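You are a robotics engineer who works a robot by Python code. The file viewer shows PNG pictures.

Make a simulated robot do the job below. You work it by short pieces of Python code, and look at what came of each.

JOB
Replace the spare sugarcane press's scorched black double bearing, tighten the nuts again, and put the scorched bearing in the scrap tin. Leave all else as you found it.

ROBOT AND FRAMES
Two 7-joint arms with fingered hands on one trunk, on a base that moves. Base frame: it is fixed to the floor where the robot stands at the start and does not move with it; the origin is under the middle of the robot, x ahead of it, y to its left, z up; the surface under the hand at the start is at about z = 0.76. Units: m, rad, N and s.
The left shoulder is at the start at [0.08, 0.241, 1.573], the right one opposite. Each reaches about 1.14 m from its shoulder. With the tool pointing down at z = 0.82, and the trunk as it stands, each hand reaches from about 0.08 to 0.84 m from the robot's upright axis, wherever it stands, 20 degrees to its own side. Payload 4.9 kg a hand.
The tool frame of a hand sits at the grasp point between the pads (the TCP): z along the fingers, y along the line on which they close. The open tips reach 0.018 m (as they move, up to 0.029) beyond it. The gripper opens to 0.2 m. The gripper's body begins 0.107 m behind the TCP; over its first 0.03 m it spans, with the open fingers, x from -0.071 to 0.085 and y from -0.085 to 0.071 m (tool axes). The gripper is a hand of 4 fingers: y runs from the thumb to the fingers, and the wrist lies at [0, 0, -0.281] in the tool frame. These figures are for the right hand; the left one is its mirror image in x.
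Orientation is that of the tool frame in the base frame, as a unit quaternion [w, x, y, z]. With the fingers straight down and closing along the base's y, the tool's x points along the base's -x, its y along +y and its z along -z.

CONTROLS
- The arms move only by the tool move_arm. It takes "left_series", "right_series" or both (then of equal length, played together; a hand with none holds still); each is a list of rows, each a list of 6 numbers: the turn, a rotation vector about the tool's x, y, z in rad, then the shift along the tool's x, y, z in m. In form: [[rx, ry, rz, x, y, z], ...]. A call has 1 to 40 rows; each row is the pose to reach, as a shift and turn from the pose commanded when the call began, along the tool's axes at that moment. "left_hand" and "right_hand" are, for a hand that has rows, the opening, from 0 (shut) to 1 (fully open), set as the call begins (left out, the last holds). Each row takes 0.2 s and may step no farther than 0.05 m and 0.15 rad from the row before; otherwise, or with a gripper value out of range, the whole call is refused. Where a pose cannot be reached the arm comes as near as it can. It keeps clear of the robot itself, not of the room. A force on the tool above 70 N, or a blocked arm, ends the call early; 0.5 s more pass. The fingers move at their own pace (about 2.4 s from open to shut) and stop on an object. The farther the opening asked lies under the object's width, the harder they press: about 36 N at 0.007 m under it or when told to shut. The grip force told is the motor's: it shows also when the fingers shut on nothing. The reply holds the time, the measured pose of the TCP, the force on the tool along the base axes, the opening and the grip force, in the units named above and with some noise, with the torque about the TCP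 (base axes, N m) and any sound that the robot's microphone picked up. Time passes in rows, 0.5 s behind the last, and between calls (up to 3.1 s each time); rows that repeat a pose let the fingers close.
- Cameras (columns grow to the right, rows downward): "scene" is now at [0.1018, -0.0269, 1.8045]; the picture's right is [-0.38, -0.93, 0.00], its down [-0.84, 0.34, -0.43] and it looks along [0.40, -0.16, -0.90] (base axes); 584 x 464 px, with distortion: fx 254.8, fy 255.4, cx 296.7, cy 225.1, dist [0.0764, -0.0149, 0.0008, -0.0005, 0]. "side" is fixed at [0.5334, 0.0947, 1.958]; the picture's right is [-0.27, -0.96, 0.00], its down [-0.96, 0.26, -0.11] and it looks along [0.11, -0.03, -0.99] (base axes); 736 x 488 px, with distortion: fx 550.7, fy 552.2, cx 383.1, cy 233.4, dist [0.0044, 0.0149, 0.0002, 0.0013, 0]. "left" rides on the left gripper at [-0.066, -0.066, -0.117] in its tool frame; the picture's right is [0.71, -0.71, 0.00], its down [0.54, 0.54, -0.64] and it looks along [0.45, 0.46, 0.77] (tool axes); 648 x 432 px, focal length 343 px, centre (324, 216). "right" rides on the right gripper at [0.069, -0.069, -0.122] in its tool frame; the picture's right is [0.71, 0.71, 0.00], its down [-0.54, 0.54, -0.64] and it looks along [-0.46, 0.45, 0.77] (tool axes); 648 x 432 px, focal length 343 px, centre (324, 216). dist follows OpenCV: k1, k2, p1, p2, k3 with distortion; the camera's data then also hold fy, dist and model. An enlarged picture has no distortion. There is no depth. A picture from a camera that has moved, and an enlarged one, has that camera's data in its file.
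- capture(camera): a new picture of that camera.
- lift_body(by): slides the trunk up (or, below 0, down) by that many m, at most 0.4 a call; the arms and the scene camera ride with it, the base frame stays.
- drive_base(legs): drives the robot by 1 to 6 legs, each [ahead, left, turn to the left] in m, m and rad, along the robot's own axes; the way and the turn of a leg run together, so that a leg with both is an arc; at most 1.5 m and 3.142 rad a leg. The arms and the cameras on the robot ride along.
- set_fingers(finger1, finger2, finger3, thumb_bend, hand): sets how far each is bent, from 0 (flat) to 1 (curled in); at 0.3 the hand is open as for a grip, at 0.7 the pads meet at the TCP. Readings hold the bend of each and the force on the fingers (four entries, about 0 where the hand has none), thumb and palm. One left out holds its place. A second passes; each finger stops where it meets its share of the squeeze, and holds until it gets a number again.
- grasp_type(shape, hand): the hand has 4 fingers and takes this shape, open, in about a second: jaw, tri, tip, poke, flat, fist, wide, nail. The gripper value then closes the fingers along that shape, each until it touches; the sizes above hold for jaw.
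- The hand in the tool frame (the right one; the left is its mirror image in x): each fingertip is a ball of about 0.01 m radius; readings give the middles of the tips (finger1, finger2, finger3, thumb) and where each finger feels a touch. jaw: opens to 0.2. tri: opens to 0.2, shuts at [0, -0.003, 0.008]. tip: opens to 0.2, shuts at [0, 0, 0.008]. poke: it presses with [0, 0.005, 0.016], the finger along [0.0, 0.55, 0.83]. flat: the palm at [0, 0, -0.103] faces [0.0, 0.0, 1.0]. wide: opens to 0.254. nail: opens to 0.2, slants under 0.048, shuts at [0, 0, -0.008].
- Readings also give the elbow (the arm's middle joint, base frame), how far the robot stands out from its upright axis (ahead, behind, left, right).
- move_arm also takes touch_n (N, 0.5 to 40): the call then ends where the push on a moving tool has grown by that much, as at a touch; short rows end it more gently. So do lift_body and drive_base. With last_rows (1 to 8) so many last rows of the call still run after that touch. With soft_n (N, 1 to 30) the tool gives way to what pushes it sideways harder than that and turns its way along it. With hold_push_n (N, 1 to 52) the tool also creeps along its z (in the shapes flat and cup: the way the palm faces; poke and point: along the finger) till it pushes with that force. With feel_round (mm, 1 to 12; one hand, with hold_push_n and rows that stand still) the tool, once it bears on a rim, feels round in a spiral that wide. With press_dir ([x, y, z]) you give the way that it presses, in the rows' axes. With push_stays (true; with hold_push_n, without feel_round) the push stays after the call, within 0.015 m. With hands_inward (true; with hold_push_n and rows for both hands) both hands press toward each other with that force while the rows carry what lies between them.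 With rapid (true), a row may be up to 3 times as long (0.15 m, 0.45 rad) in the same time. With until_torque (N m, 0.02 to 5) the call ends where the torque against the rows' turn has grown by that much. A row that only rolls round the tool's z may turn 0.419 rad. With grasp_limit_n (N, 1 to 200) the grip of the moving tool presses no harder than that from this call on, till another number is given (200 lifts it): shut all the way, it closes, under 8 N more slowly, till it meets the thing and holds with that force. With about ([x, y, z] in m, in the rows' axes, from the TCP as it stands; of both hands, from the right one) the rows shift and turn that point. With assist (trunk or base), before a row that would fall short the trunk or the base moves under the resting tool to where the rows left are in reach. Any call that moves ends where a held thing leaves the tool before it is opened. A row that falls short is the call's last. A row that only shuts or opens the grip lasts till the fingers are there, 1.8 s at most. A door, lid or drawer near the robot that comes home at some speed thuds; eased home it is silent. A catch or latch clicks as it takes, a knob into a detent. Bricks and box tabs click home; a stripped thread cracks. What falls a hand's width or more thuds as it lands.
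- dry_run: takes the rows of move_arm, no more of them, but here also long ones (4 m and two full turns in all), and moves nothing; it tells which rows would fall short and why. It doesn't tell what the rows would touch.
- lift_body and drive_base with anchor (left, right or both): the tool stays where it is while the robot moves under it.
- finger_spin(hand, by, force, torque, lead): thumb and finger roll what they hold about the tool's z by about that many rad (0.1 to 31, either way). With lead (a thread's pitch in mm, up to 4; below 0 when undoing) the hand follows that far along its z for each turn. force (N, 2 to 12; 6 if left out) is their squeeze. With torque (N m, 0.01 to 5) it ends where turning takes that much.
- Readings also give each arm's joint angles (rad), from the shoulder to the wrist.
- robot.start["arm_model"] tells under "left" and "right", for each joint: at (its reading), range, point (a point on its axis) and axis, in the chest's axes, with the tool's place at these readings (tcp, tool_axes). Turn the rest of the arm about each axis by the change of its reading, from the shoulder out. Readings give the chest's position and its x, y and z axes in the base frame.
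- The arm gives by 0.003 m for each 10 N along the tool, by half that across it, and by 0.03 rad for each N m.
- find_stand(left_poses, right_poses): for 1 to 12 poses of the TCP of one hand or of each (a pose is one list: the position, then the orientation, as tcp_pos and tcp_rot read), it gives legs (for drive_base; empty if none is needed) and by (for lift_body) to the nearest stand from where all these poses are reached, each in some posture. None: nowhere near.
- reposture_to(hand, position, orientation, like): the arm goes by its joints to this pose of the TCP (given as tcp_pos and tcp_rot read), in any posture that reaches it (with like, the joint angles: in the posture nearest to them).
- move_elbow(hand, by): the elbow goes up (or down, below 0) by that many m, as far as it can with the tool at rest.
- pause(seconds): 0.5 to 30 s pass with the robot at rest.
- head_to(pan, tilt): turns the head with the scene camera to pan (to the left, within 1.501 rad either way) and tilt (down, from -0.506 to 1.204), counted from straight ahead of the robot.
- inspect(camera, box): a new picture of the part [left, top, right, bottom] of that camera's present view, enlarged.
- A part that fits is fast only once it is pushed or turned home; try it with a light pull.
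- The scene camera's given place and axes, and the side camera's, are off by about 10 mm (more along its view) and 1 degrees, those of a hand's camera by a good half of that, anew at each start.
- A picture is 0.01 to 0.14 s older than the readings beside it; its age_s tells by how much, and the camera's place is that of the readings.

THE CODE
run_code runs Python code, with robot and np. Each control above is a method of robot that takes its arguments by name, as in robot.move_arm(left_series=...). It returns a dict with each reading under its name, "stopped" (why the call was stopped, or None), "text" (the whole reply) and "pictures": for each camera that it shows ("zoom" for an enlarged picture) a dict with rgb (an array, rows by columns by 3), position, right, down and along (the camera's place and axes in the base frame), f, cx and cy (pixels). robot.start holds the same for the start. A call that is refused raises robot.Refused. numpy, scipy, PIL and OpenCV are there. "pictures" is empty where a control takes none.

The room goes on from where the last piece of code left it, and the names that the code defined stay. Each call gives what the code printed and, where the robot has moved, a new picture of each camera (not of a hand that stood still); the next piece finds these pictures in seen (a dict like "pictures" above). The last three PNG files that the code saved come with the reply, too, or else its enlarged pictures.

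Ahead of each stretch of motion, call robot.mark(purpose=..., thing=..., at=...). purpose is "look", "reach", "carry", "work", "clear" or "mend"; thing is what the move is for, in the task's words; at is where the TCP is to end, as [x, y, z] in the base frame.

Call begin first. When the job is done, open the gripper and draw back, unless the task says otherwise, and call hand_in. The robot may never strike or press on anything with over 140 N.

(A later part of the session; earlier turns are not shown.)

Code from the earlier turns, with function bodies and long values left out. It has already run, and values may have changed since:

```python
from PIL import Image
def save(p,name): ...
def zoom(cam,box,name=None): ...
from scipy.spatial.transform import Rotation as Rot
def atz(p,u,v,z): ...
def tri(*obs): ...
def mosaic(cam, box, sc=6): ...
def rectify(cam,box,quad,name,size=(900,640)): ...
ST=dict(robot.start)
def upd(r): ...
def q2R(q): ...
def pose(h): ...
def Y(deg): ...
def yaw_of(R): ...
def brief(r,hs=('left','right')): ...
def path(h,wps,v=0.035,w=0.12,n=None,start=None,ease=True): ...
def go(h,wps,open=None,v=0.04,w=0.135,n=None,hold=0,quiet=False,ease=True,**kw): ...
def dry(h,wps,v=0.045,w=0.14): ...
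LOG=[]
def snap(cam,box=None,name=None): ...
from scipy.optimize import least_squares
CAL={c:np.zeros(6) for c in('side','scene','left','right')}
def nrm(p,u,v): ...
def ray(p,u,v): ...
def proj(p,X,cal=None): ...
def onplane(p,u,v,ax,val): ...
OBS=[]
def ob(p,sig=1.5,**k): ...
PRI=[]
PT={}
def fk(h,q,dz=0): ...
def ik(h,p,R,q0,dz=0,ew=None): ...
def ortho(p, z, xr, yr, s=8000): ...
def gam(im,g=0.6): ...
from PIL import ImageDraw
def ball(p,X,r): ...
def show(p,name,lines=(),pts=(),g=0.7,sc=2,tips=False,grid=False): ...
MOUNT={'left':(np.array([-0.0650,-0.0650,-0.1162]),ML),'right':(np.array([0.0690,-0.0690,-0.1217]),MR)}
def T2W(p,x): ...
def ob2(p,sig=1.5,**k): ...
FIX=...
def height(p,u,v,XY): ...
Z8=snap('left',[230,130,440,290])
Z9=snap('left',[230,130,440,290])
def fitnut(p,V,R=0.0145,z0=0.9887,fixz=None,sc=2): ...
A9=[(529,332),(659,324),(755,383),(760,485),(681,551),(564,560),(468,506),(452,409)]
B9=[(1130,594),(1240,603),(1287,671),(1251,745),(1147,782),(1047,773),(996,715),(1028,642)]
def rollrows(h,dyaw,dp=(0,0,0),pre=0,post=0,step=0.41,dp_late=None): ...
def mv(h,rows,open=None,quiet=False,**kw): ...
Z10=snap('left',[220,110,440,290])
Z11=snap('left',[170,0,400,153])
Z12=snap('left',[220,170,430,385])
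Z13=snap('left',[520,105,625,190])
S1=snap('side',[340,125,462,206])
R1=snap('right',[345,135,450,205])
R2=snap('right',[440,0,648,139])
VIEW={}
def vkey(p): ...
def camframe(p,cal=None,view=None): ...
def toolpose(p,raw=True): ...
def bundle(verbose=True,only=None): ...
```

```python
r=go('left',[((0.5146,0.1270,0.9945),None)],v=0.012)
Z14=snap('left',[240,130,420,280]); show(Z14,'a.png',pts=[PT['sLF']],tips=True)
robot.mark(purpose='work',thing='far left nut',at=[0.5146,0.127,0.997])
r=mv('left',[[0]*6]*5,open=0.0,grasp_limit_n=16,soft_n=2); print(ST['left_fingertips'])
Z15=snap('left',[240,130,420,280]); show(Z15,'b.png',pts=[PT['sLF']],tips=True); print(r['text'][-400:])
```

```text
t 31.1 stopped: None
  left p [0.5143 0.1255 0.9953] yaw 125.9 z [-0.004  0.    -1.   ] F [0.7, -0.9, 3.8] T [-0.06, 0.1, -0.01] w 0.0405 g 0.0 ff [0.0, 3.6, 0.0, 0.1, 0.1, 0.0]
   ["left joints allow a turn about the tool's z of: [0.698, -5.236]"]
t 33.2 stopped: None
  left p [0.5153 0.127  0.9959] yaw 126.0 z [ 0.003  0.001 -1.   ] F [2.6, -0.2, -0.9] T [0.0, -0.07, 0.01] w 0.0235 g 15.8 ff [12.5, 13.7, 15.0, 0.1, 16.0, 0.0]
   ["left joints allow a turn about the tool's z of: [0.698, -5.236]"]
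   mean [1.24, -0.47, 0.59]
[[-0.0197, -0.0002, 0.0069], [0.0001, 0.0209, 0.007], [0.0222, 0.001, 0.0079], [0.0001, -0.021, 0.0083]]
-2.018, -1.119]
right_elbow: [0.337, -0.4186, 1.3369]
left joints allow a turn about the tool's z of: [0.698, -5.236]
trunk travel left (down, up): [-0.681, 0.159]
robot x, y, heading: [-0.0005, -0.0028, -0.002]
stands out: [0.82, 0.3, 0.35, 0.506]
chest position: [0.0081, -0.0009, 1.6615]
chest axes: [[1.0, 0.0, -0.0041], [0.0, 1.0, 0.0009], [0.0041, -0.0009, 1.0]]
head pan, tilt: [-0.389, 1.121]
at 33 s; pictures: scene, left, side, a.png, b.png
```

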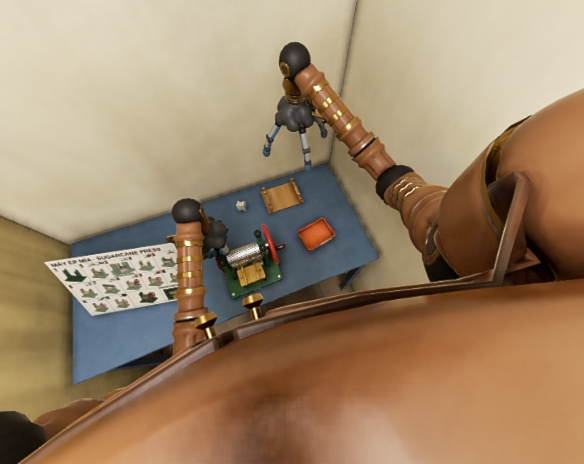

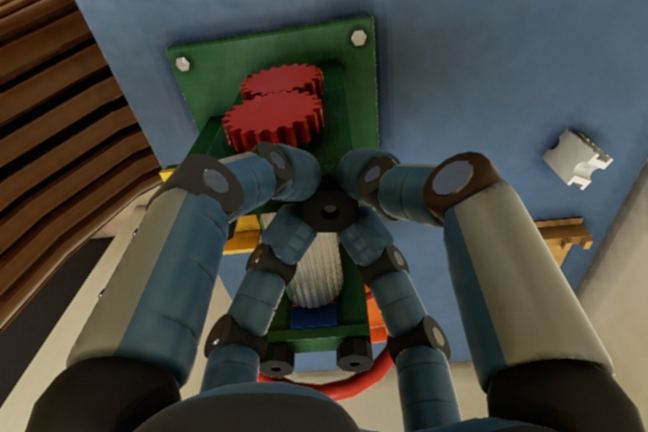

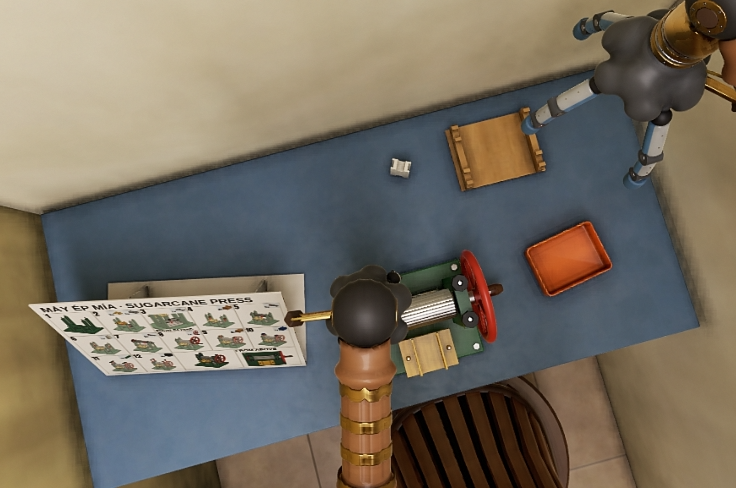

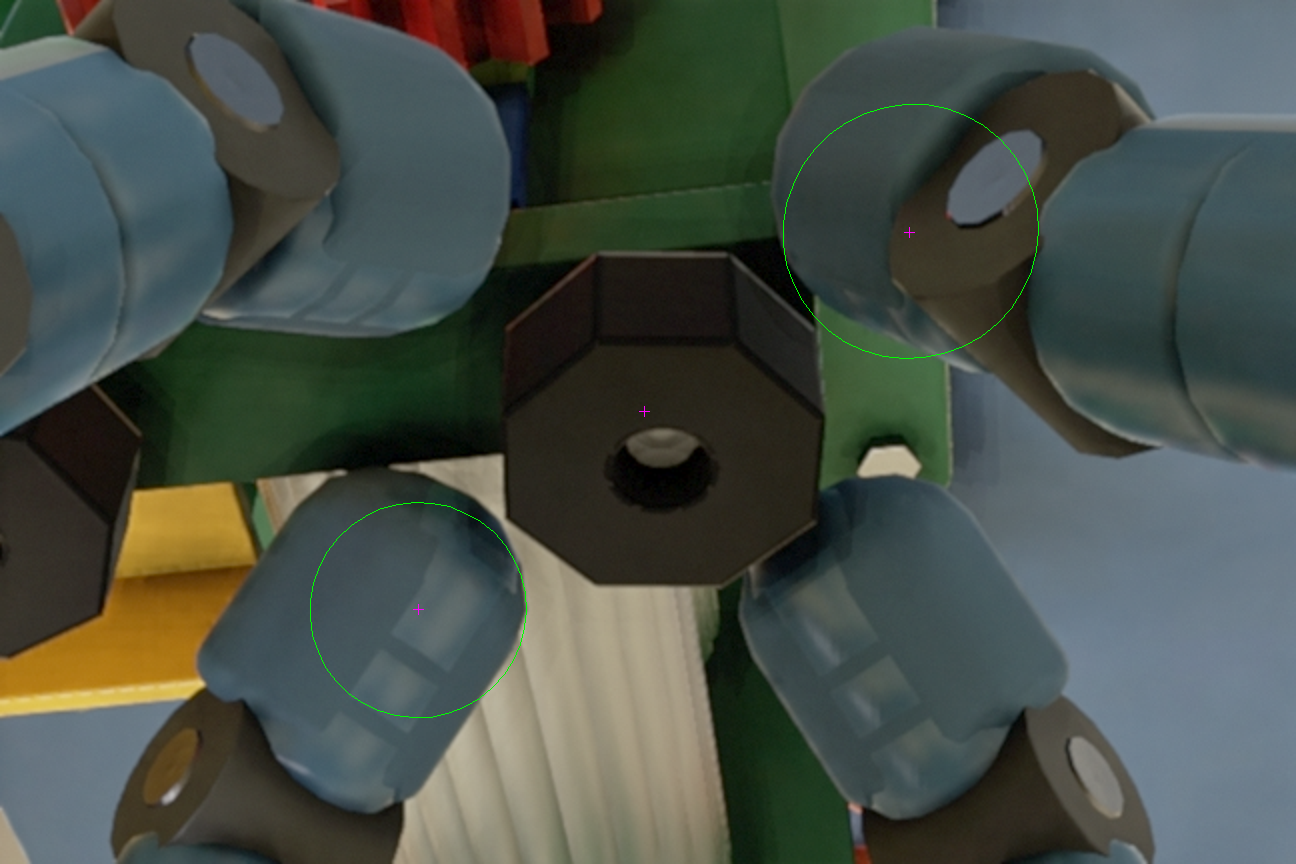

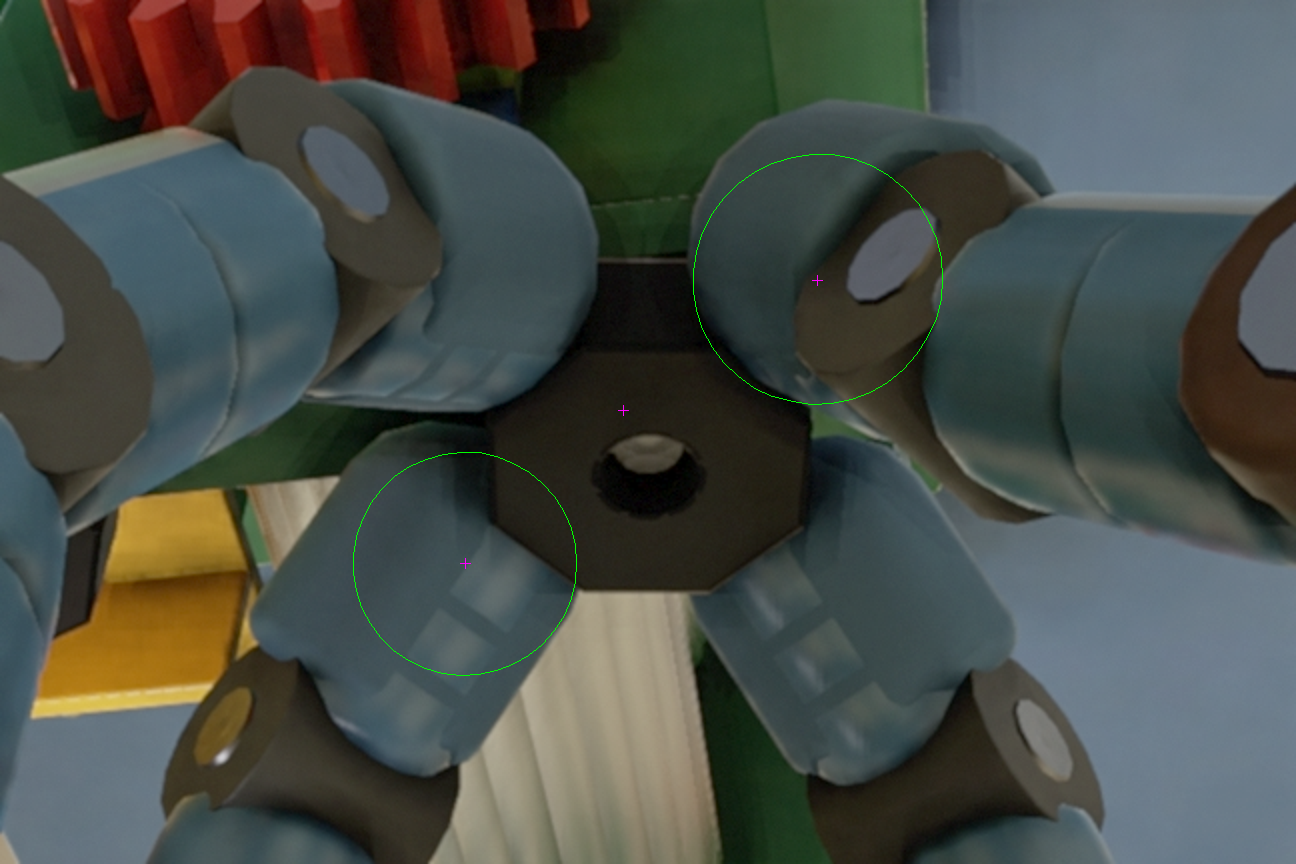

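```python
last=None
for p in LOG:
    if 'tcp' in p and vkey(p)!=last:
        last=vkey(p);P,R=p['tcp'];Q,Rq=toolpose(p)
        print(p['id'],p['cam'],P,'yaw %.0f'%yaw_of(R),'dW',((Q-P)*1000).round(1),'dT',(R.inv().apply(Q-P)*1000).round(1),'cam in tool',R.inv().apply(p['position']-P),'rot',(R.inv()*Rq).as_rotvec().round(4))
```

```text
0 left [0.7045 0.3112 1.052 ] yaw -0 dW [-0.9 -0.4  1.4] dT [ 0.9 -0.4 -1.4] cam in tool [-0.0642 -0.0654 -0.1176] rot [0.     0.0006 0.    ]
1 right [ 0.6992 -0.2728  1.114 ] yaw -0 dW [-1.1  0.3 -0.2] dT [1.1 0.3 0.2] cam in tool [ 0.0699 -0.0684 -0.1217] rot [0.001  0.0025 0.0018]
2 left [0.5977 0.1242 1.0559] yaw -0 dW [-0.2 -0.1  0. ] dT [ 0.2 -0.1 -0. ] cam in tool [-0.0648 -0.0651 -0.1162] rot [-0.0003 -0.0003 -0.0004]
7 left [0.5975 0.1244 1.0555] yaw -0 dW [-0.2 -0.1 -0.1] dT [ 0.2 -0.1  0.1] cam in tool [-0.0649 -0.0651 -0.1161] rot [-0.0003  0.0004 -0.0006]
8 left [0.5154 0.1269 1.0277] yaw -23 dW [-0.3 -0.5 -0.4] dT [ 0.1 -0.6  0.4] cam in tool [-0.0647 -0.065  -0.1162] rot [ 0.004  -0.0029 -0.0016]
14 left [0.5122 0.129  0.9926] yaw -24 dW [-0.6 -1.   1. ] dT [ 0.2 -1.2 -1. ] cam in tool [-0.0647 -0.0658 -0.1175] rot [ 0.0017 -0.0024 -0.0024]
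15 left [0.5154 0.1249 0.9926] yaw -15 dW [-0.4 -1.1  2.4] dT [ 0.1 -1.1 -2.4] cam in tool [-0.0649 -0.0659 -0.1187] rot [ 0.0019 -0.0007 -0.0005]
16 left [0.5141 0.1289 1.0189] yaw 126 dW [-0.   1.7 -0.7] dT [-1.4 -1.   0.8] cam in tool [-0.0661 -0.0656 -0.1158] rot [ 0.0022 -0.0036 -0.0022]
21 right [ 0.6985 -0.2717  1.2038] yaw -0 dW [1.4 0.2 0.7] dT [-1.4  0.2 -0.7] cam in tool [ 0.0671 -0.0686 -0.1228] rot [ 0.0023  0.0036 -0.0007]
23 left [0.5143 0.1255 0.9953] yaw 126 dW [-0.1  3.2  1.1] dT [-2.6 -1.8 -1.1] cam in tool [-0.0674 -0.0659 -0.1179] rot [ 0.006  -0.0025 -0.0022]
24 left [0.5153 0.127  0.9959] yaw 126 dW [ 0.6  0.9 -0.1] dT [-0.4 -1.   0.1] cam in tool [-0.0652 -0.0657 -0.1164] rot [ 0.0018 -0.002  -0.0014]
at 33 s; pictures: none, as the robot has not moved
```

```python
def show(p,name,lines=(),pts=(),g=0.7,sc=2,tips=False):
    im=Image.fromarray(gam(np.asarray(p['rgb']),g));im=im.resize((im.width*sc,im.height*sc),Image.BICUBIC);d=ImageDraw.Draw(im)
    lines=list(lines);pts=list(pts)
    if tips:
        P,R=toolpose(p,raw=False)
        for t in p['tips']:
            if np.hypot(*t[:2])<0.12: lines.append(ball(p,P+R.apply(t),0.01));pts.append(P+R.apply(t))
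    for L in lines:
        uv=(proj(p,np.array(L))+0.0)*sc;d.line([tuple(x) for x in uv],fill=(0,255,0),width=1)
    for X in pts:
        u,v=proj(p,X)*sc;d.line([(u-5,v),(u+5,v)],fill=(255,0,255));d.line([(u,v-5),(u,v+5)],fill=(255,0,255))
    im.save(name)
r=mv('left',rollrows('left',270,(0,0,0.0015),post=2)); print(ST['left_fingertips'])
Z16=snap('left',[240,130,480,290]); show(Z16,'a.png',tips=True)
```

```text
t 36.6 stopped: None
  left p [0.5158 0.1256 0.997 ] yaw 36.4 z [ 0.001 -0.004 -1.   ] F [6.9, -0.3, -3.7] T [-0.04, -0.08, -0.01] w 0.0226 g 15.9 ff [14.2, 12.6, 15.3, 0.1, 17.1, 0.0]
   ["left joints allow a turn about the tool's z of: [5.411, -0.524]"]
   mean [6.12, -1.23, -3.31]
[[-0.0204, 0.0008, 0.0078], [-0.001, 0.0194, 0.0072], [0.0215, 0.0, 0.0077], [0.0001, -0.021, 0.0083]]
at 37 s; pictures: scene, left, side, a.png
```

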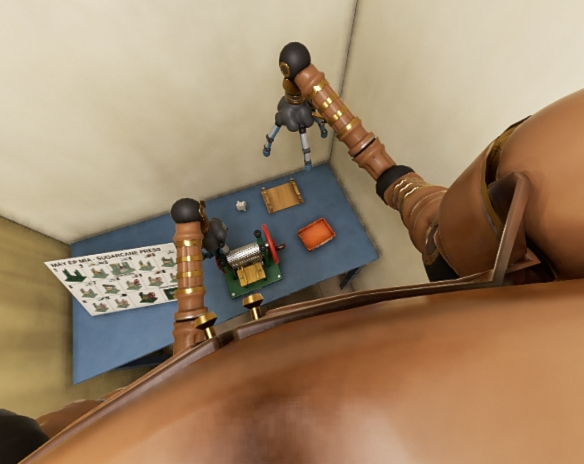

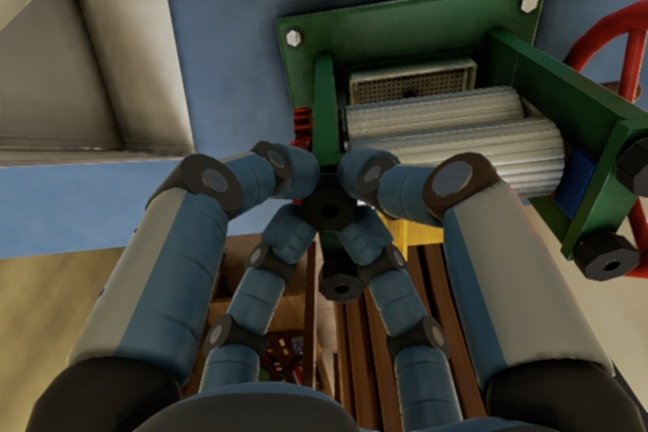

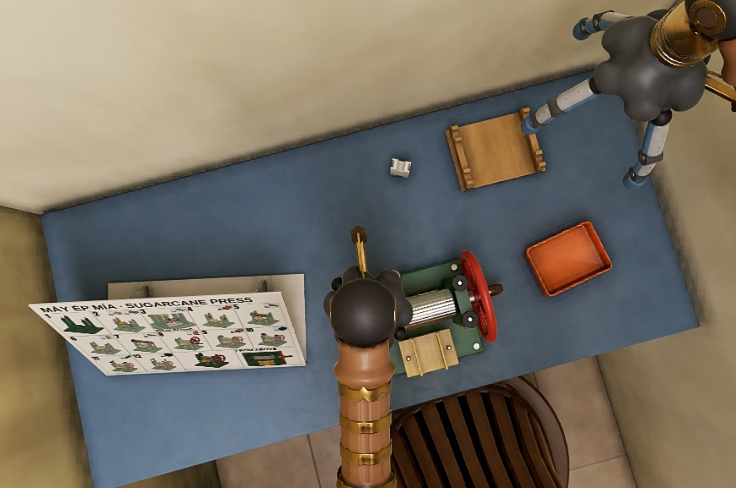

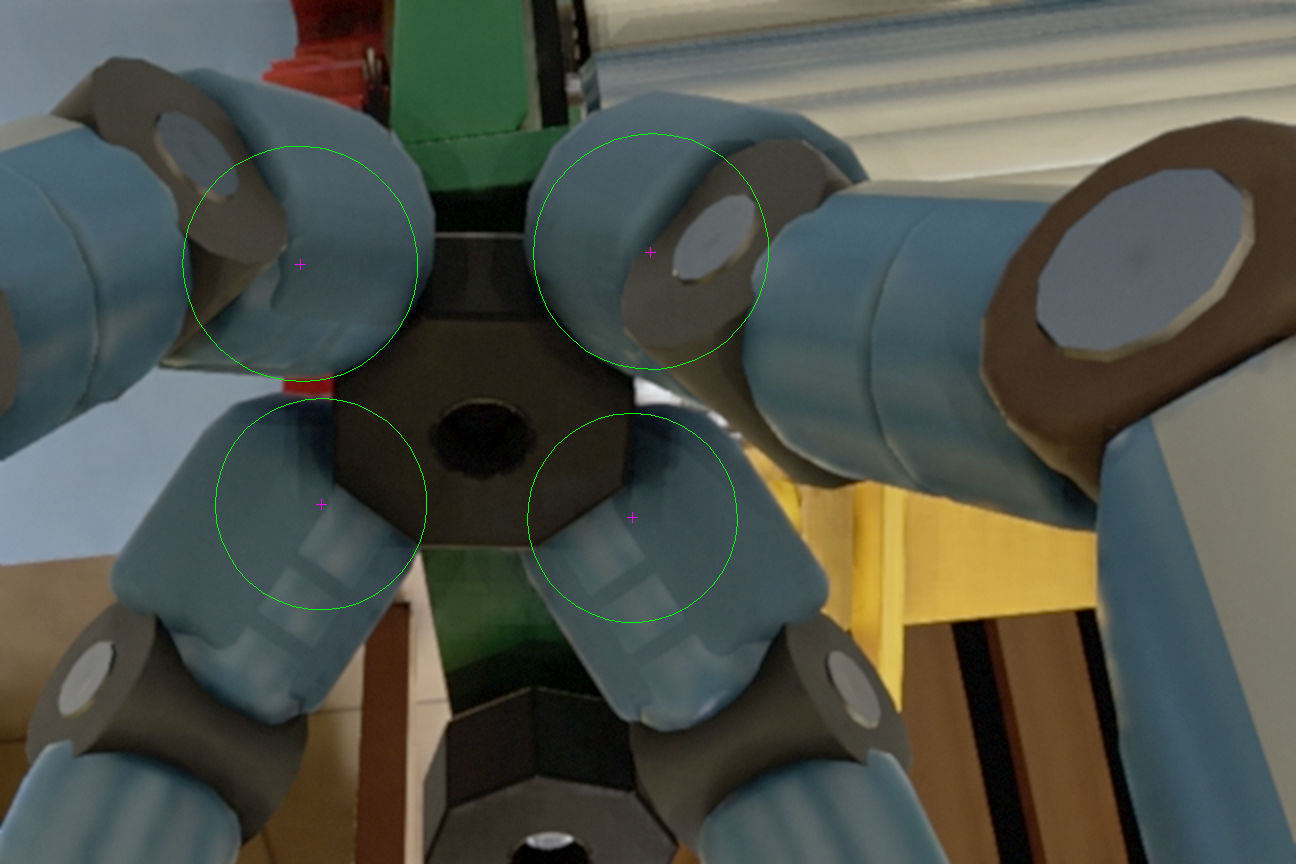

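```python
Z17=snap('left',[270,40,400,170]); show(Z17,'a.png',g=0.55)
Z18=snap('left',[430,0,648,290]); show(Z18,'b.png',pts=list(PT.values()))
Z19=snap('left',[285,170,395,305]); show(Z19,'c.png',g=0.55,pts=list(PT.values()))
```

```text
at 37 s; pictures: a.png, b.png, c.png
```

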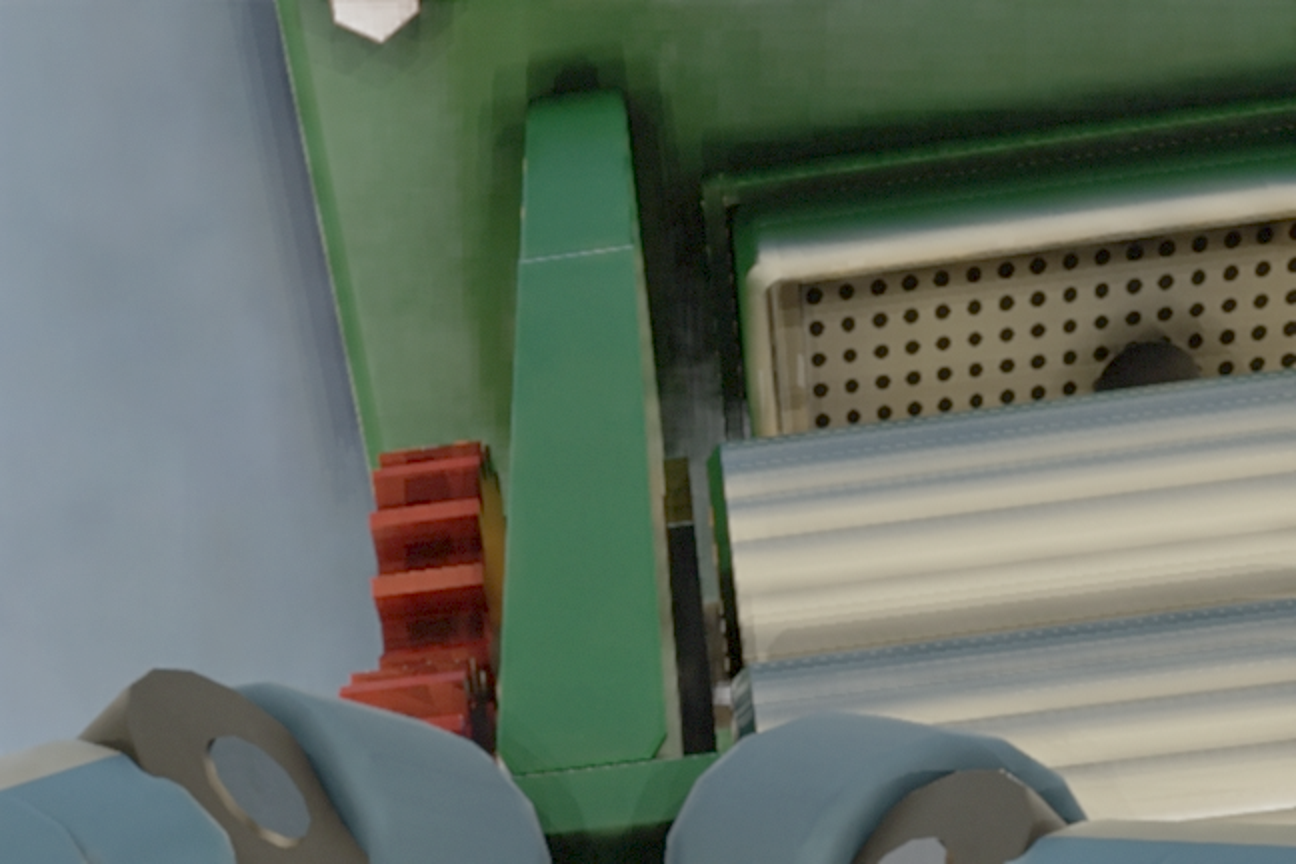

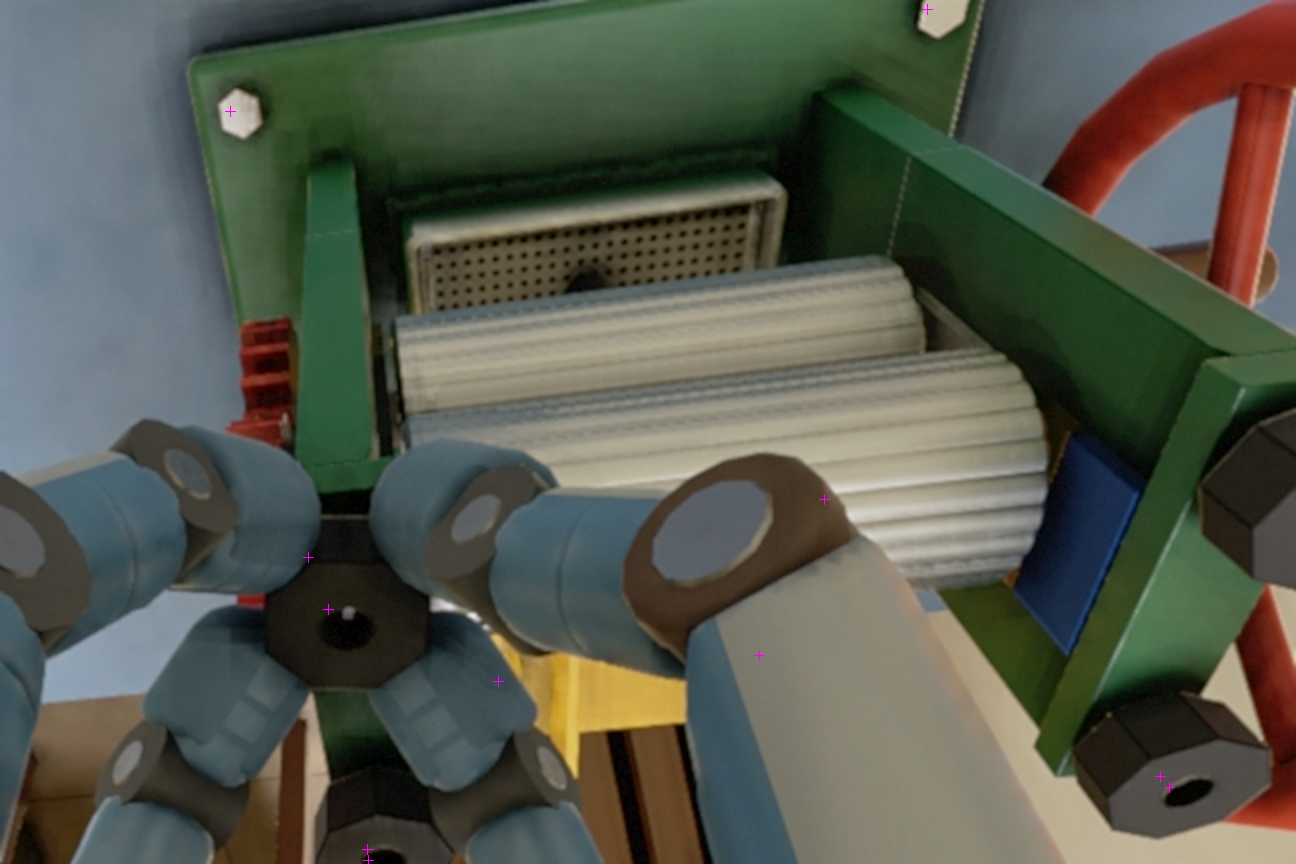

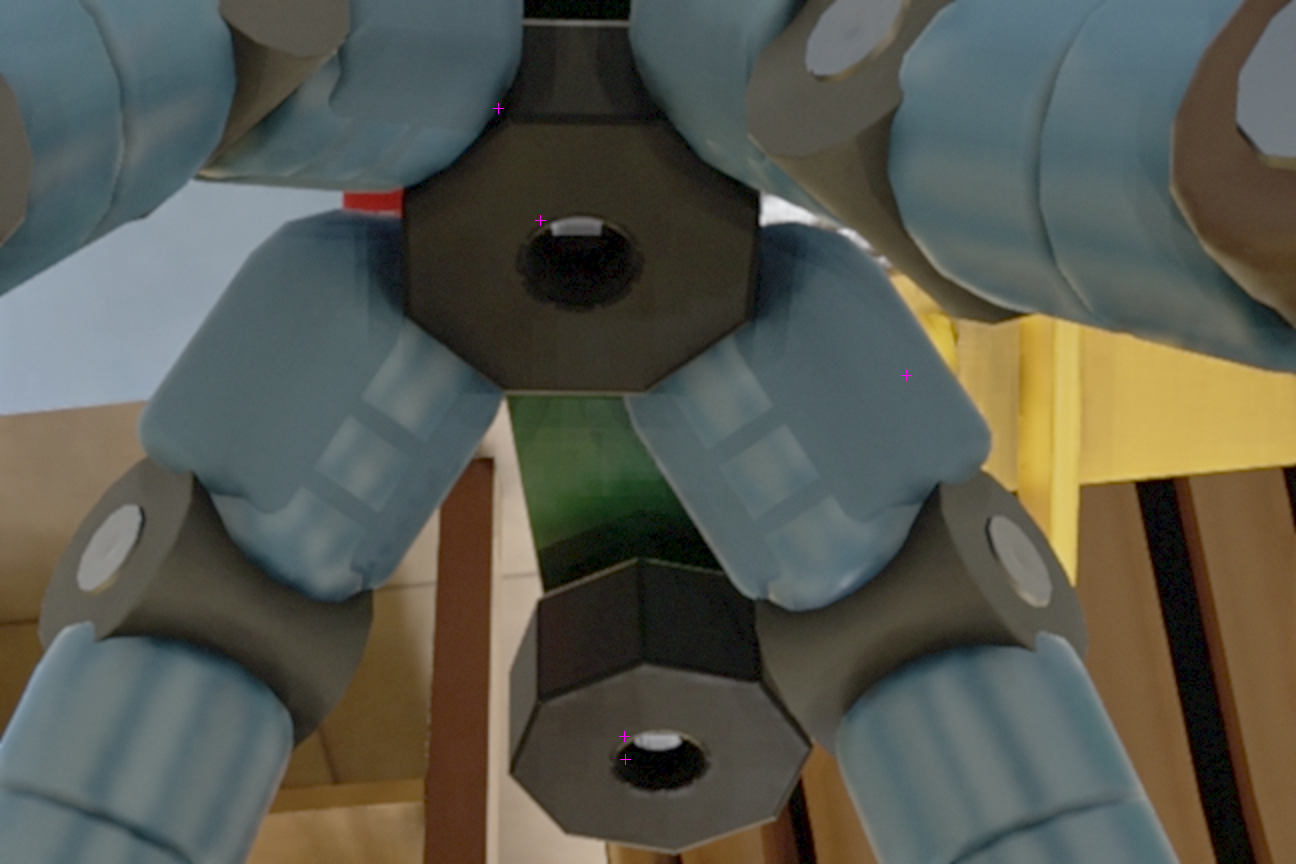

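```python
def mf(r,h): return np.array(r.get(h+'_mean force',r[h+'_force']),float)
def back(h,dyaw,F,extra=(0,0,0),open=0.036):
    # release, wind back, and shift the aim to where the grip had pulled the hand
    d=np.array([F[0]*0.00012,F[1]*0.00012,F[2]*0.0003])+extra
    return mv(h,rollrows(h,dyaw,d,pre=1),open=open,quiet=True)
def turn(h,dyaw,dz,lim=16,**kw):
    r=mv(h,rollrows(h,dyaw,(0,0,dz),pre=1,post=2),open=0.0,grasp_limit_n=lim,quiet=True,**kw)
    print('t',r['t'],'p',np.array(r[h+'_tcp_pos']),'yaw %.0f'%yaw_of(pose(h)[1]),'F',mf(r,h),'T',r[h+'_ft_torque'],'w',r[h+'_width'],r['stopped'],[l for l in r['text'].split('\n') if 'sound' in l or 'heard' in l]);return r
F=np.array([6.1,-1.2,-3.3])
r=back('left',-270,F); brief(r,('left',))
r=turn('left',295,0.002)
Z20=snap('left',[285,170,395,305]); show(Z20,'a.png',g=0.55)
```

```text
t 41.7 stopped: None
  left p [0.5156 0.1247 0.9982] yaw 125.9 z [-0.003 -0.001 -1.   ] F [0.5, 0.3, -0.6] T [0.02, 0.01, -0.01] w 0.0365 g 0.1 ff [0.0, 0.1, 0.0, 0.0, 0.2, 0.0]
   ["left joints allow a turn about the tool's z of: [0.698, -5.236]"]
t 45.9 p [0.5156 0.1258 0.9977] yaw 61 F [ 3.26  1.51 -2.  ] T [-0.02, -0.04, -0.02] w 0.0232 None []
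at 46 s; pictures: scene, left, side, a.png
```

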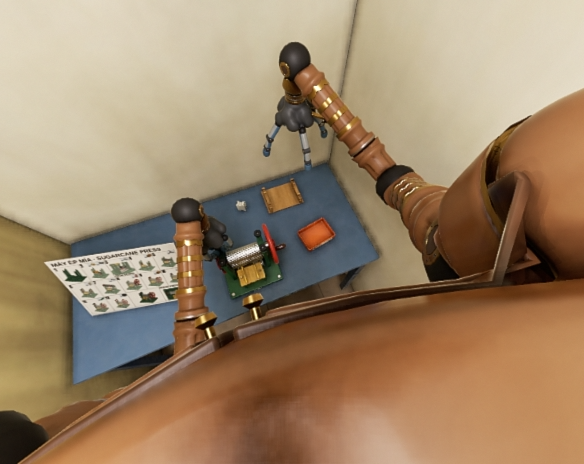

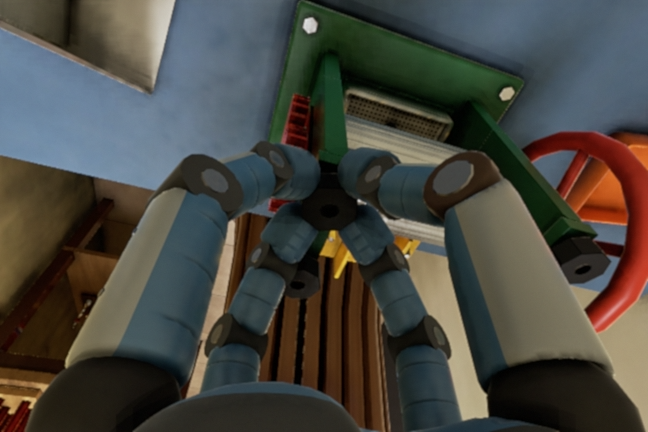

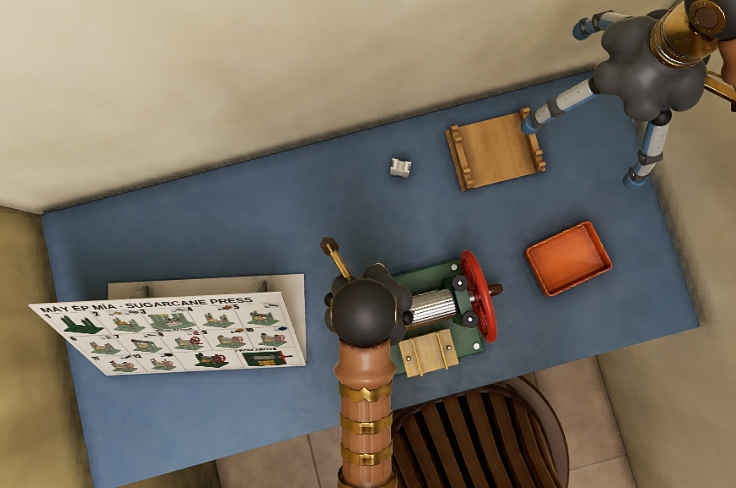

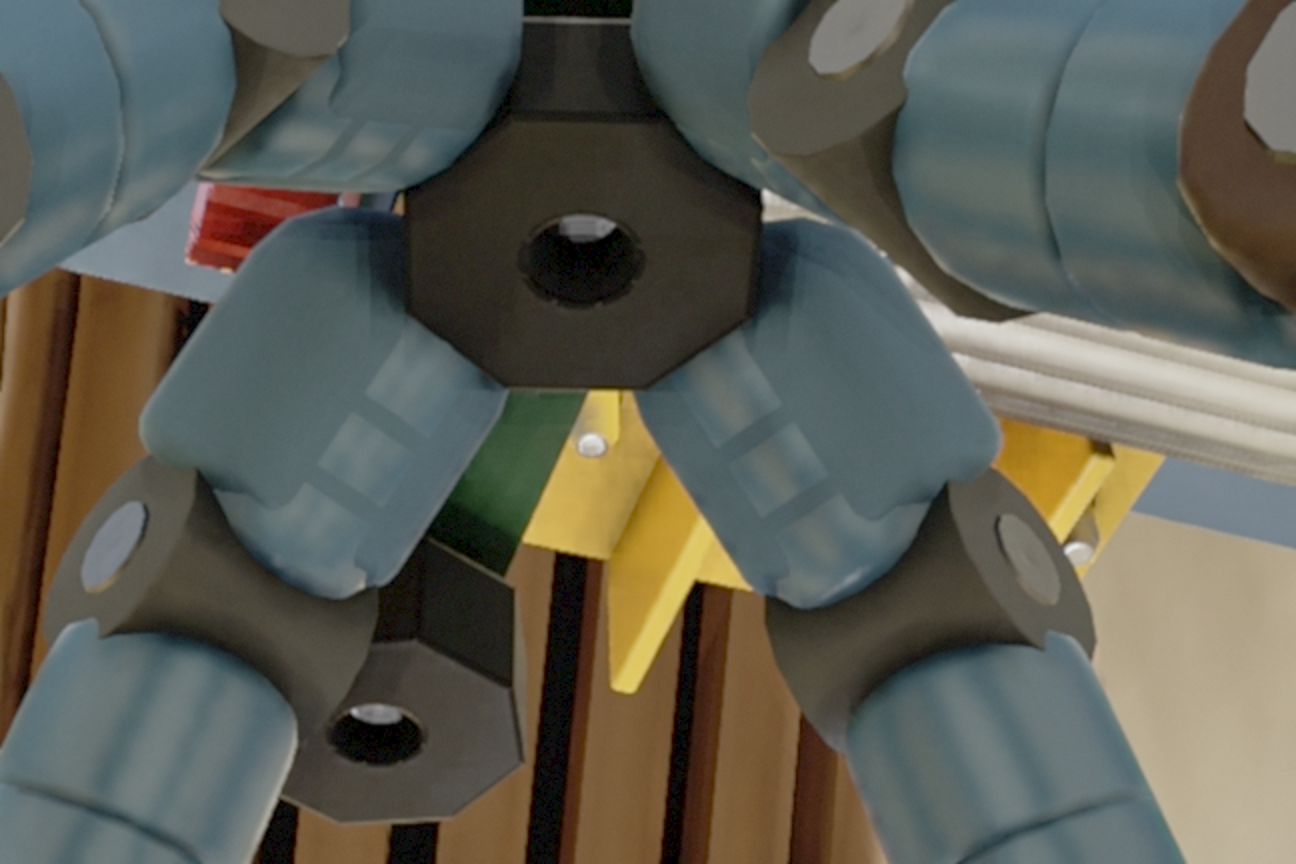

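```python
def shift(h,d,n=2,post=0,pre=0,**kw):
    P,R=pose(h);d=R.inv().apply(d);rows=[[0.]*6]*pre+[[0,0,0,*map(float,d*(i+1)/n)] for i in range(n)]
    return mv(h,rows+[rows[-1]]*post,**kw)
r=shift('left',(0.0004,0.0002,0.002),n=2,post=2)
Z21=snap('left',[285,170,395,305]); show(Z21,'a.png',g=0.55)
```

```text
t 46.8 stopped: None
  left p [0.5157 0.126  0.998 ] yaw 61.2 z [ 0.003 -0.001 -1.   ] F [1.0, 1.0, -4.7] T [-0.05, -0.01, 0.0] w 0.0231 g 15.4 ff [12.5, 13.5, 13.6, 0.0, 16.0, 0.1]
   ["left joints allow a turn about the tool's z of: [5.76, 0.0]"]
   mean [1.59, 0.5, -4.85]
at 47 s; pictures: scene, side, a.png
```

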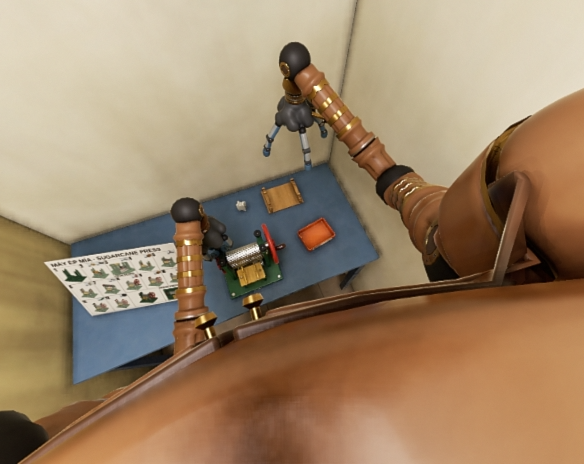

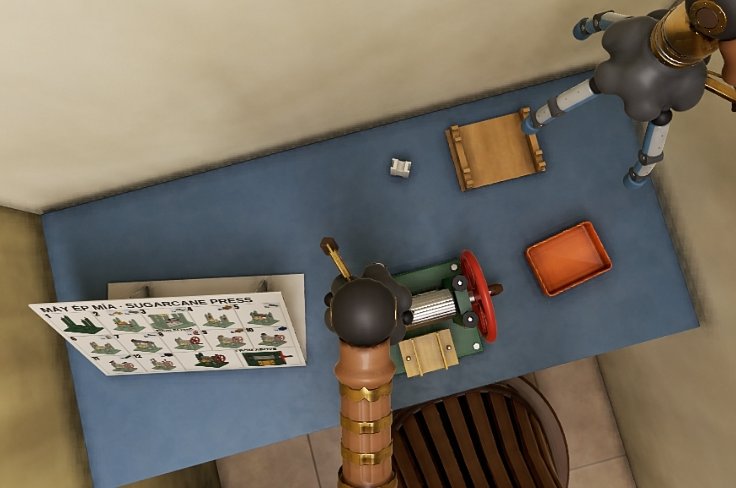

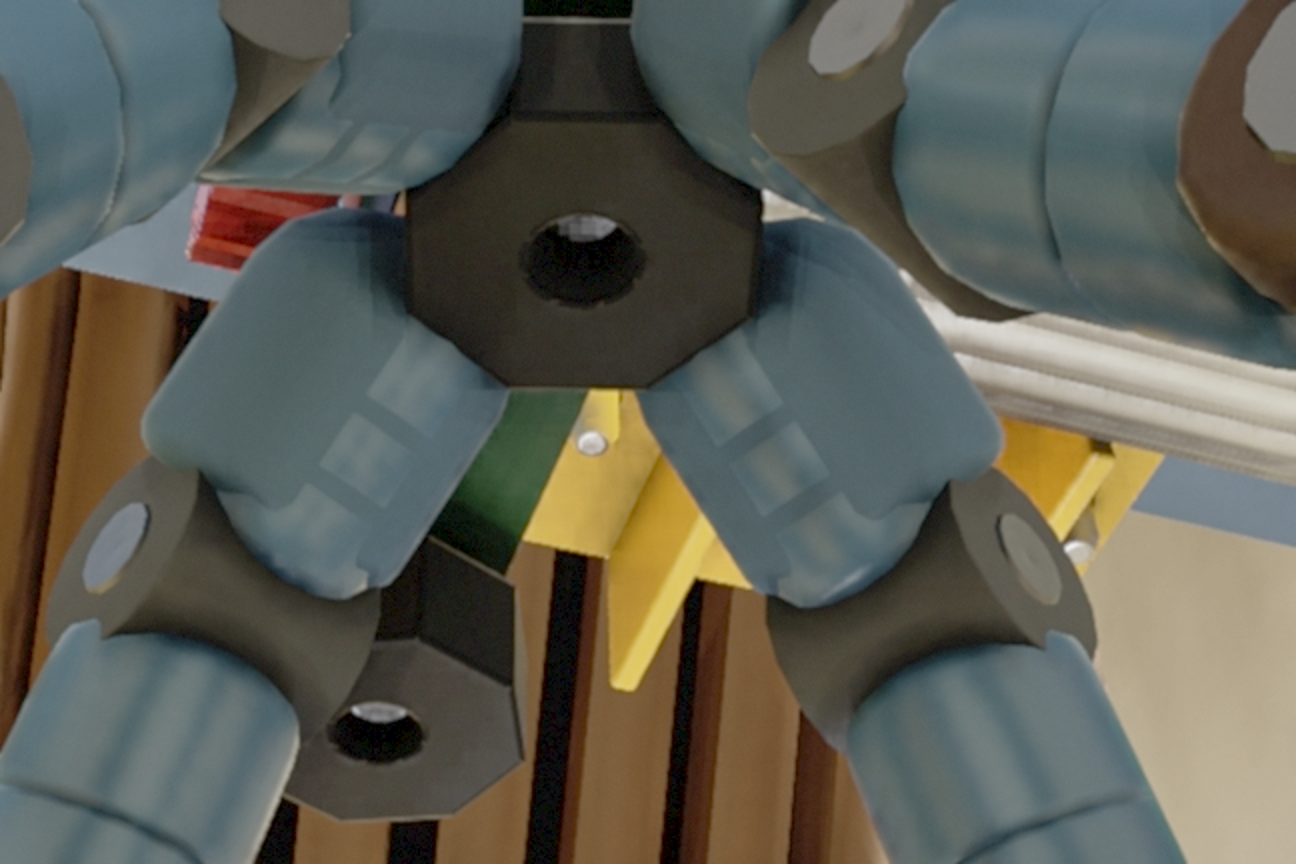

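```python
def octo(c,a0,k,R=0.0145): k=np.array(k);return np.stack([c[0]+R*np.cos(a0+k*np.pi/4),c[1]+R*np.sin(a0+k*np.pi/4),np.full(len(k),c[2])],1)
def pairfit(p,VA,VB,hA=None,hB=None,D=(-0.064,0.0012),c0=(0.515,0.127,0.99)):
    ks=[]
    for V,c in((VA,np.array(c0)),(VB,np.array(c0)+[D[0],D[1],0])):
        Q=np.array([onplane(p,u/2,v/2,2,c0[2]) for u,v in V]);a=np.arctan2(Q[:,1]-c[1],Q[:,0]-c[0]);a0=np.angle(np.exp(8j*a).mean())/8;ks.append((a0,np.round((a-a0)/(np.pi/4))))
    def f(x):
        A=x[:3];B=A+[D[0],D[1],-x[3]]
        e=[(proj(p,octo(A,x[4],ks[0][1],x[6]))-np.array(VA)/2).ravel(),(proj(p,octo(B,x[5],ks[1][1],x[6]))-np.array(VB)/2).ravel()]
        if hA: e.append((proj(p,A)-np.array(hA)/2)*2)
        if hB: e.append((proj(p,B)-np.array(hB)/2)*2)
        return np.concatenate(e+[[(x[6]-0.0145)/0.0001]])
    s=least_squares(f,[*c0,0,ks[0][0],ks[1][0],0.0145],x_scale=[.01]*4+[1,1,.01]);P,R=toolpose(p,False)
    print(s.x[:3],'dz',round(s.x[3],4),'R',round(s.x[6],5),'tool',R.inv().apply(s.x[:3]-P),np.abs(s.fun).max().round(1))
pairfit(Z9,A9,B9,(608,448),(1141,690))
pairfit(Z19,[(508,124),(664,124),(753,320),(650,392),(504,392),(406,319)],[(641,663),(763,681),(811,750),(777,819),(677,851),(567,834),(511,772),(538,700)],(580,263),(660,761))
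pairfit(Z21,[(513,120),(668,120),(755,315),(652,387),(507,387),(408,314)],[(415,639),(511,685),(523,758),(454,815),(343,819)],(584,259),(378,733))
```

```text
[0.5142 0.128  0.9894] dz 0.0005 R 0.01466 tool [0.0029 0.0031 0.005 ] 2.2
[0.5144 0.1244 0.9917] dz 0.0023 R 0.01458 tool [0.0032 0.0021 0.0057] 2.2
[0.5149 0.1244 0.9919] dz 0.0032 R 0.01452 tool [0.0034 0.0018 0.0061] 2.0
at 47 s; pictures: none, as the robot has not moved
```

```python
AXIS=[]
def bundle(verbose=True,only=None):
    names=sorted({o[0] for o in OBS}); cams=list(CAL); vs=sorted({vkey(o[1]) for o in OBS if o[1]['cam'] in('left','right')})
    for n in names:
        if n not in PT:
            oo=[(p,u,v) for m,p,u,v,s in OBS if m==n]
            PT[n]=tri(*oo)[0] if len(oo)>1 else onplane(*oo[0],2,0.99)
    x0=np.r_[np.concatenate([CAL[c] for c in cams]),np.concatenate([PT[n] for n in names]),np.concatenate([VIEW.get(k,np.zeros(6)) for k in vs])]
    N=[nrm(p,u,v) for n,p,u,v,s in OBS];k0=24+3*len(names);K=[vkey(o[1]) for o in OBS]
    AX=[(n,vkey(p),p,toolpose(p),t) for n,p,t in AXIS]
    def un(x): return {c:x[6*i:6*i+6] for i,c in enumerate(cams)},{n:x[24+3*i:27+3*i] for i,n in enumerate(names)},{k:x[k0+6*i:k0+6*i+6] for i,k in enumerate(vs)}
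    def res(x):
        cal,P,V=un(x);R=[];cf={}
        for (n,p,u,v,s),q,k in zip(OBS,N,K):
            if k not in cf: cf[k]=camframe(p,cal,V)
            o,M=cf[k];d=(P[n]-o)@M;R+=list((d[:2]/d[2]-q)*p['f']/s)
        for p,u,v,X,s in FIX:
            o,M=camframe(p,cal,{});d=(X-o)@M;R+=list((d[:2]/d[2]*p['f']+[p['cx']-u,p['cy']-v])/s)
        for n,k,p,(T,Rt),t in AX:
            o,M=cf[k];d=(P[n]-o)@M;o0,M0=camframe(p,cal,{});R+=list((Rt.inv().apply(o0+M0@d-T)[:len(t)]-t)/0.0005)
        for c in cams:
            k=1 if c in('side','scene') else .55
            R+=list(cal[c]/(k*np.array([.008,.008,.014,.012,.012,.012])))
        for k in vs: R+=list(V[k]/np.array([.001]*3+[.002]*3))
        for f in PRI: R+=list(np.atleast_1d(f(P)))
        return np.array(R)
    s=least_squares(res,x0,x_scale=0.01,loss='soft_l1',f_scale=2,max_nfev=15); cal,P,V=un(s.x);CAL.update(cal);PT.update(P);VIEW.update(V)
    if verbose:
        cov=np.sqrt(np.diag(np.linalg.pinv(s.jac.T@s.jac)));cs,ps,_=un(cov)
        for c in cams: print(c,CAL[c],'+-',cs[c])
        for n in names:
            if only is None or n.startswith(only): print(n,PT[n],'+-',ps[n])
        if only is None:
            for k in vs: print(k[0],np.array(k[1:]),VIEW[k])
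        for i,o in enumerate(OBS):
            e=s.fun[2*i:2*i+2]
            if np.abs(e).max()>1.8: print('  res',o[0],o[1]['cam'],o[1].get('id'),(e*o[4]).round(1))
        k=2*len(OBS);print('fix res',s.fun[k:k+2*len(FIX)].round(1),'axis',s.fun[k+2*len(FIX):k+2*len(FIX)+sum(len(a[2]) for a in AXIS)].round(1))
F21=snap('left')
ob(F21,0.7,bLF=(310,24),bRF=(507,93),nRN=(583,271))
ob2(Z18,1.2,bLF=(240,114),nRN=(1188,790));ob2(Z19,1.5,nLN=(660,761),h19=(580,263));ob2(Z21,1.5,nLN=(378,733),pL=(592,442),pR=(1078,552),h21=(584,259))
ob2(Z15,1.5,h15=(648,475))
PRI.append(lambda P:np.r_[(P['h19']-P['sLF'])[:2],(P['h21']-P['sLF'])[:2],(P['h15']-P['sLF'])[:2]]/0.0003)
PRI.append(lambda P:(P['h15'][2]-P['nLN'][2]-0.0003)/0.0003)
AXIS+=[('h19',Z19,np.array([0.0005,-0.0006])),('h21',Z21,np.array([0.0006,-0.0003])),('h15',Z15,np.array([0.001,0.0]))]
FIX[:]=[(p,u,v,X,s*2) for p,u,v,X,s in FIX]
bundle()
pairfit(Z21,[(513,120),(668,120),(755,315),(652,387),(507,387),(408,314)],[(415,639),(511,685),(523,758),(454,815),(343,819)],(584,259),(378,733))
```

```text
side [-0.0009  0.0073  0.0239  0.0002 -0.0045  0.0029] +- [0.0032 0.0031 0.0047 0.0029 0.003  0.0044]
scene [ 0.0005  0.0014 -0.0099 -0.0111 -0.0028 -0.0013] +- [0.0055 0.0053 0.0062 0.0056 0.0058 0.0053]
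left [-0.0029 -0.0039 -0.0163 -0.002   0.0043 -0.0046] +- [0.0006 0.001  0.0012 0.0026 0.0032 0.0036]
right [ 0.0001 -0.0013 -0.0047  0.0045  0.0036  0.0027] +- [0.0018 0.0019 0.0026 0.0047 0.0049 0.0046]
bLF [0.5496 0.1507 0.7783] +- [0.0007 0.0007 0.0025]
bLN [0.3812 0.1528 0.7784] +- [0.0011 0.001  0.0025]
bRF [ 0.5467 -0.0568  0.7783] +- [0.0011 0.0012 0.0025]
bRN [ 0.3788 -0.0548  0.7783] +- [0.0016 0.0016 0.0025]
h15 [0.5165 0.1257 0.9922] +- [0.0005 0.0006 0.0015]
h19 [0.5168 0.1254 0.9943] +- [0.0006 0.0005 0.0016]
h21 [0.5165 0.1257 0.9954] +- [0.0005 0.0005 0.0016]
nLN [0.4528 0.1264 0.9918] +- [0.0008 0.0006 0.0015]
nRF [ 0.5147 -0.0305  0.9918] +- [0.001  0.001  0.0015]
nRN [ 0.4522 -0.0298  0.9917] +- [0.0011 0.0011 0.0015]
pL [0.4043 0.088  0.8924] +- [0.0011 0.0008 0.0019]
pR [0.4034 0.0098 0.8924] +- [0.0012 0.001  0.0019]
qFL [0.7952 0.0079 0.8176] +- [0.0017 0.0014 0.0023]
qFR [ 0.7771 -0.0272  0.8176] +- [0.0017 0.0014 0.0023]
qNL [0.7762 0.0179 0.8176] +- [0.0016 0.0013 0.0023]
qNL0 [0.7762 0.0179 0.7613] +- [0.0016 0.0013 0.0027]
qNR [ 0.7581 -0.0173  0.8176] +- [0.0016 0.0014 0.0023]
qNR0 [ 0.758  -0.0173  0.7613] +- [0.0016 0.0014 0.0027]
sLF [0.5165 0.1256 0.989 ] +- [0.0005 0.0005 0.0015]
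sLN [0.4528 0.1264 0.989 ] +- [0.0008 0.0006 0.0015]
sRF [ 0.5147 -0.0305  0.989 ] +- [0.001  0.001  0.0016]
sRN [ 0.4521 -0.0298  0.989 ] +- [0.0011 0.0011 0.0016]
left [0.5286 0.2207 1.1349] [ 0.001  -0.0013  0.0008 -0.0018  0.0009  0.001 ]
left [0.5298 0.2183 1.1124] [ 0.0001 -0.0009 -0.0011 -0.     -0.0001  0.0001]
left [0.5453 0.0427 1.11  ] [ 0.0007  0.0001  0.0002  0.0001 -0.0009  0.0001]
left [0.5492 0.0418 1.144 ] [-0.      0.0004  0.0005  0.0006  0.0004 -0.    ]
left [0.5609 0.0442 1.1112] [ 0.0011  0.0006 -0.0005  0.0001 -0.0007 -0.0006]
left [0.6059 0.1523 1.1146] [-0.0017 -0.0001 -0.0001 -0.0009 -0.001  -0.0022]
left [0.6084 0.1114 1.1142] [-0.0004  0.0011 -0.0001  0.0007  0.      0.0013]
left [0.6625 0.0591 1.1721] [-0.0004 -0.      0.0003  0.0003  0.0013 -0.    ]
right [ 0.6314 -0.3405  1.3265] [-0.0003  0.0001 -0.      0.0001  0.0008  0.0002]
  res pR left 5 [1.7 7. ]
  res nRN left 31 [-66.  54.]
fix res [ 1.1  0.4 -0.1  1.1  1.4 -0.4 -0.4 -0.1 -0.4 -0.1 -0.1  0.2] axis [ 0.8  1.9  0.1 -0.2  0.8  0.7]
[0.5139 0.1248 0.9922] dz 0.0027 R 0.01463 tool [0.0026 0.0014 0.0058] 2.3
at 47 s; pictures: none, as the robot has not moved
```

```python
OBS[:]=[(('nRF',)+o[1:]) if (o[0]=='nRN' and o[1] is F21) else o for o in OBS]
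def back(h,dyaw,F,extra=(0,0,0),open=0.036):
    d=np.array([F[0]*0.00012,F[1]*0.00012,F[2]*0.0004])+extra
    return mv(h,rollrows(h,dyaw,d,pre=1),open=open,quiet=True)
r=back('left',-315,np.array([1.6,0.5,-4.85])); brief(r,('left',))
r=turn('left',315,0.0028)
Z22=snap('left',[285,170,395,305]); show(Z22,'a.png',g=0.55)
```

```text
t 52.0 stopped: None
  left p [0.5162 0.1264 0.9999] yaw 106.0 z [-0.004 -0.002 -1.   ] F [0.3, 0.4, 0.8] T [-0.01, 0.01, 0.0] w 0.0359 g 0.1 ff [0.0, 0.0, 0.0, 0.1, 0.1, 0.0]
   ["left joints allow a turn about the tool's z of: [0.349, -5.585]"]
t 56.5 p [0.5157 0.1278 1.0006] yaw 62 F [ 4.76 -0.8  -1.57] T [0.02, -0.06, -0.01] w 0.0219 None []
at 56 s; pictures: scene, side, a.png
```

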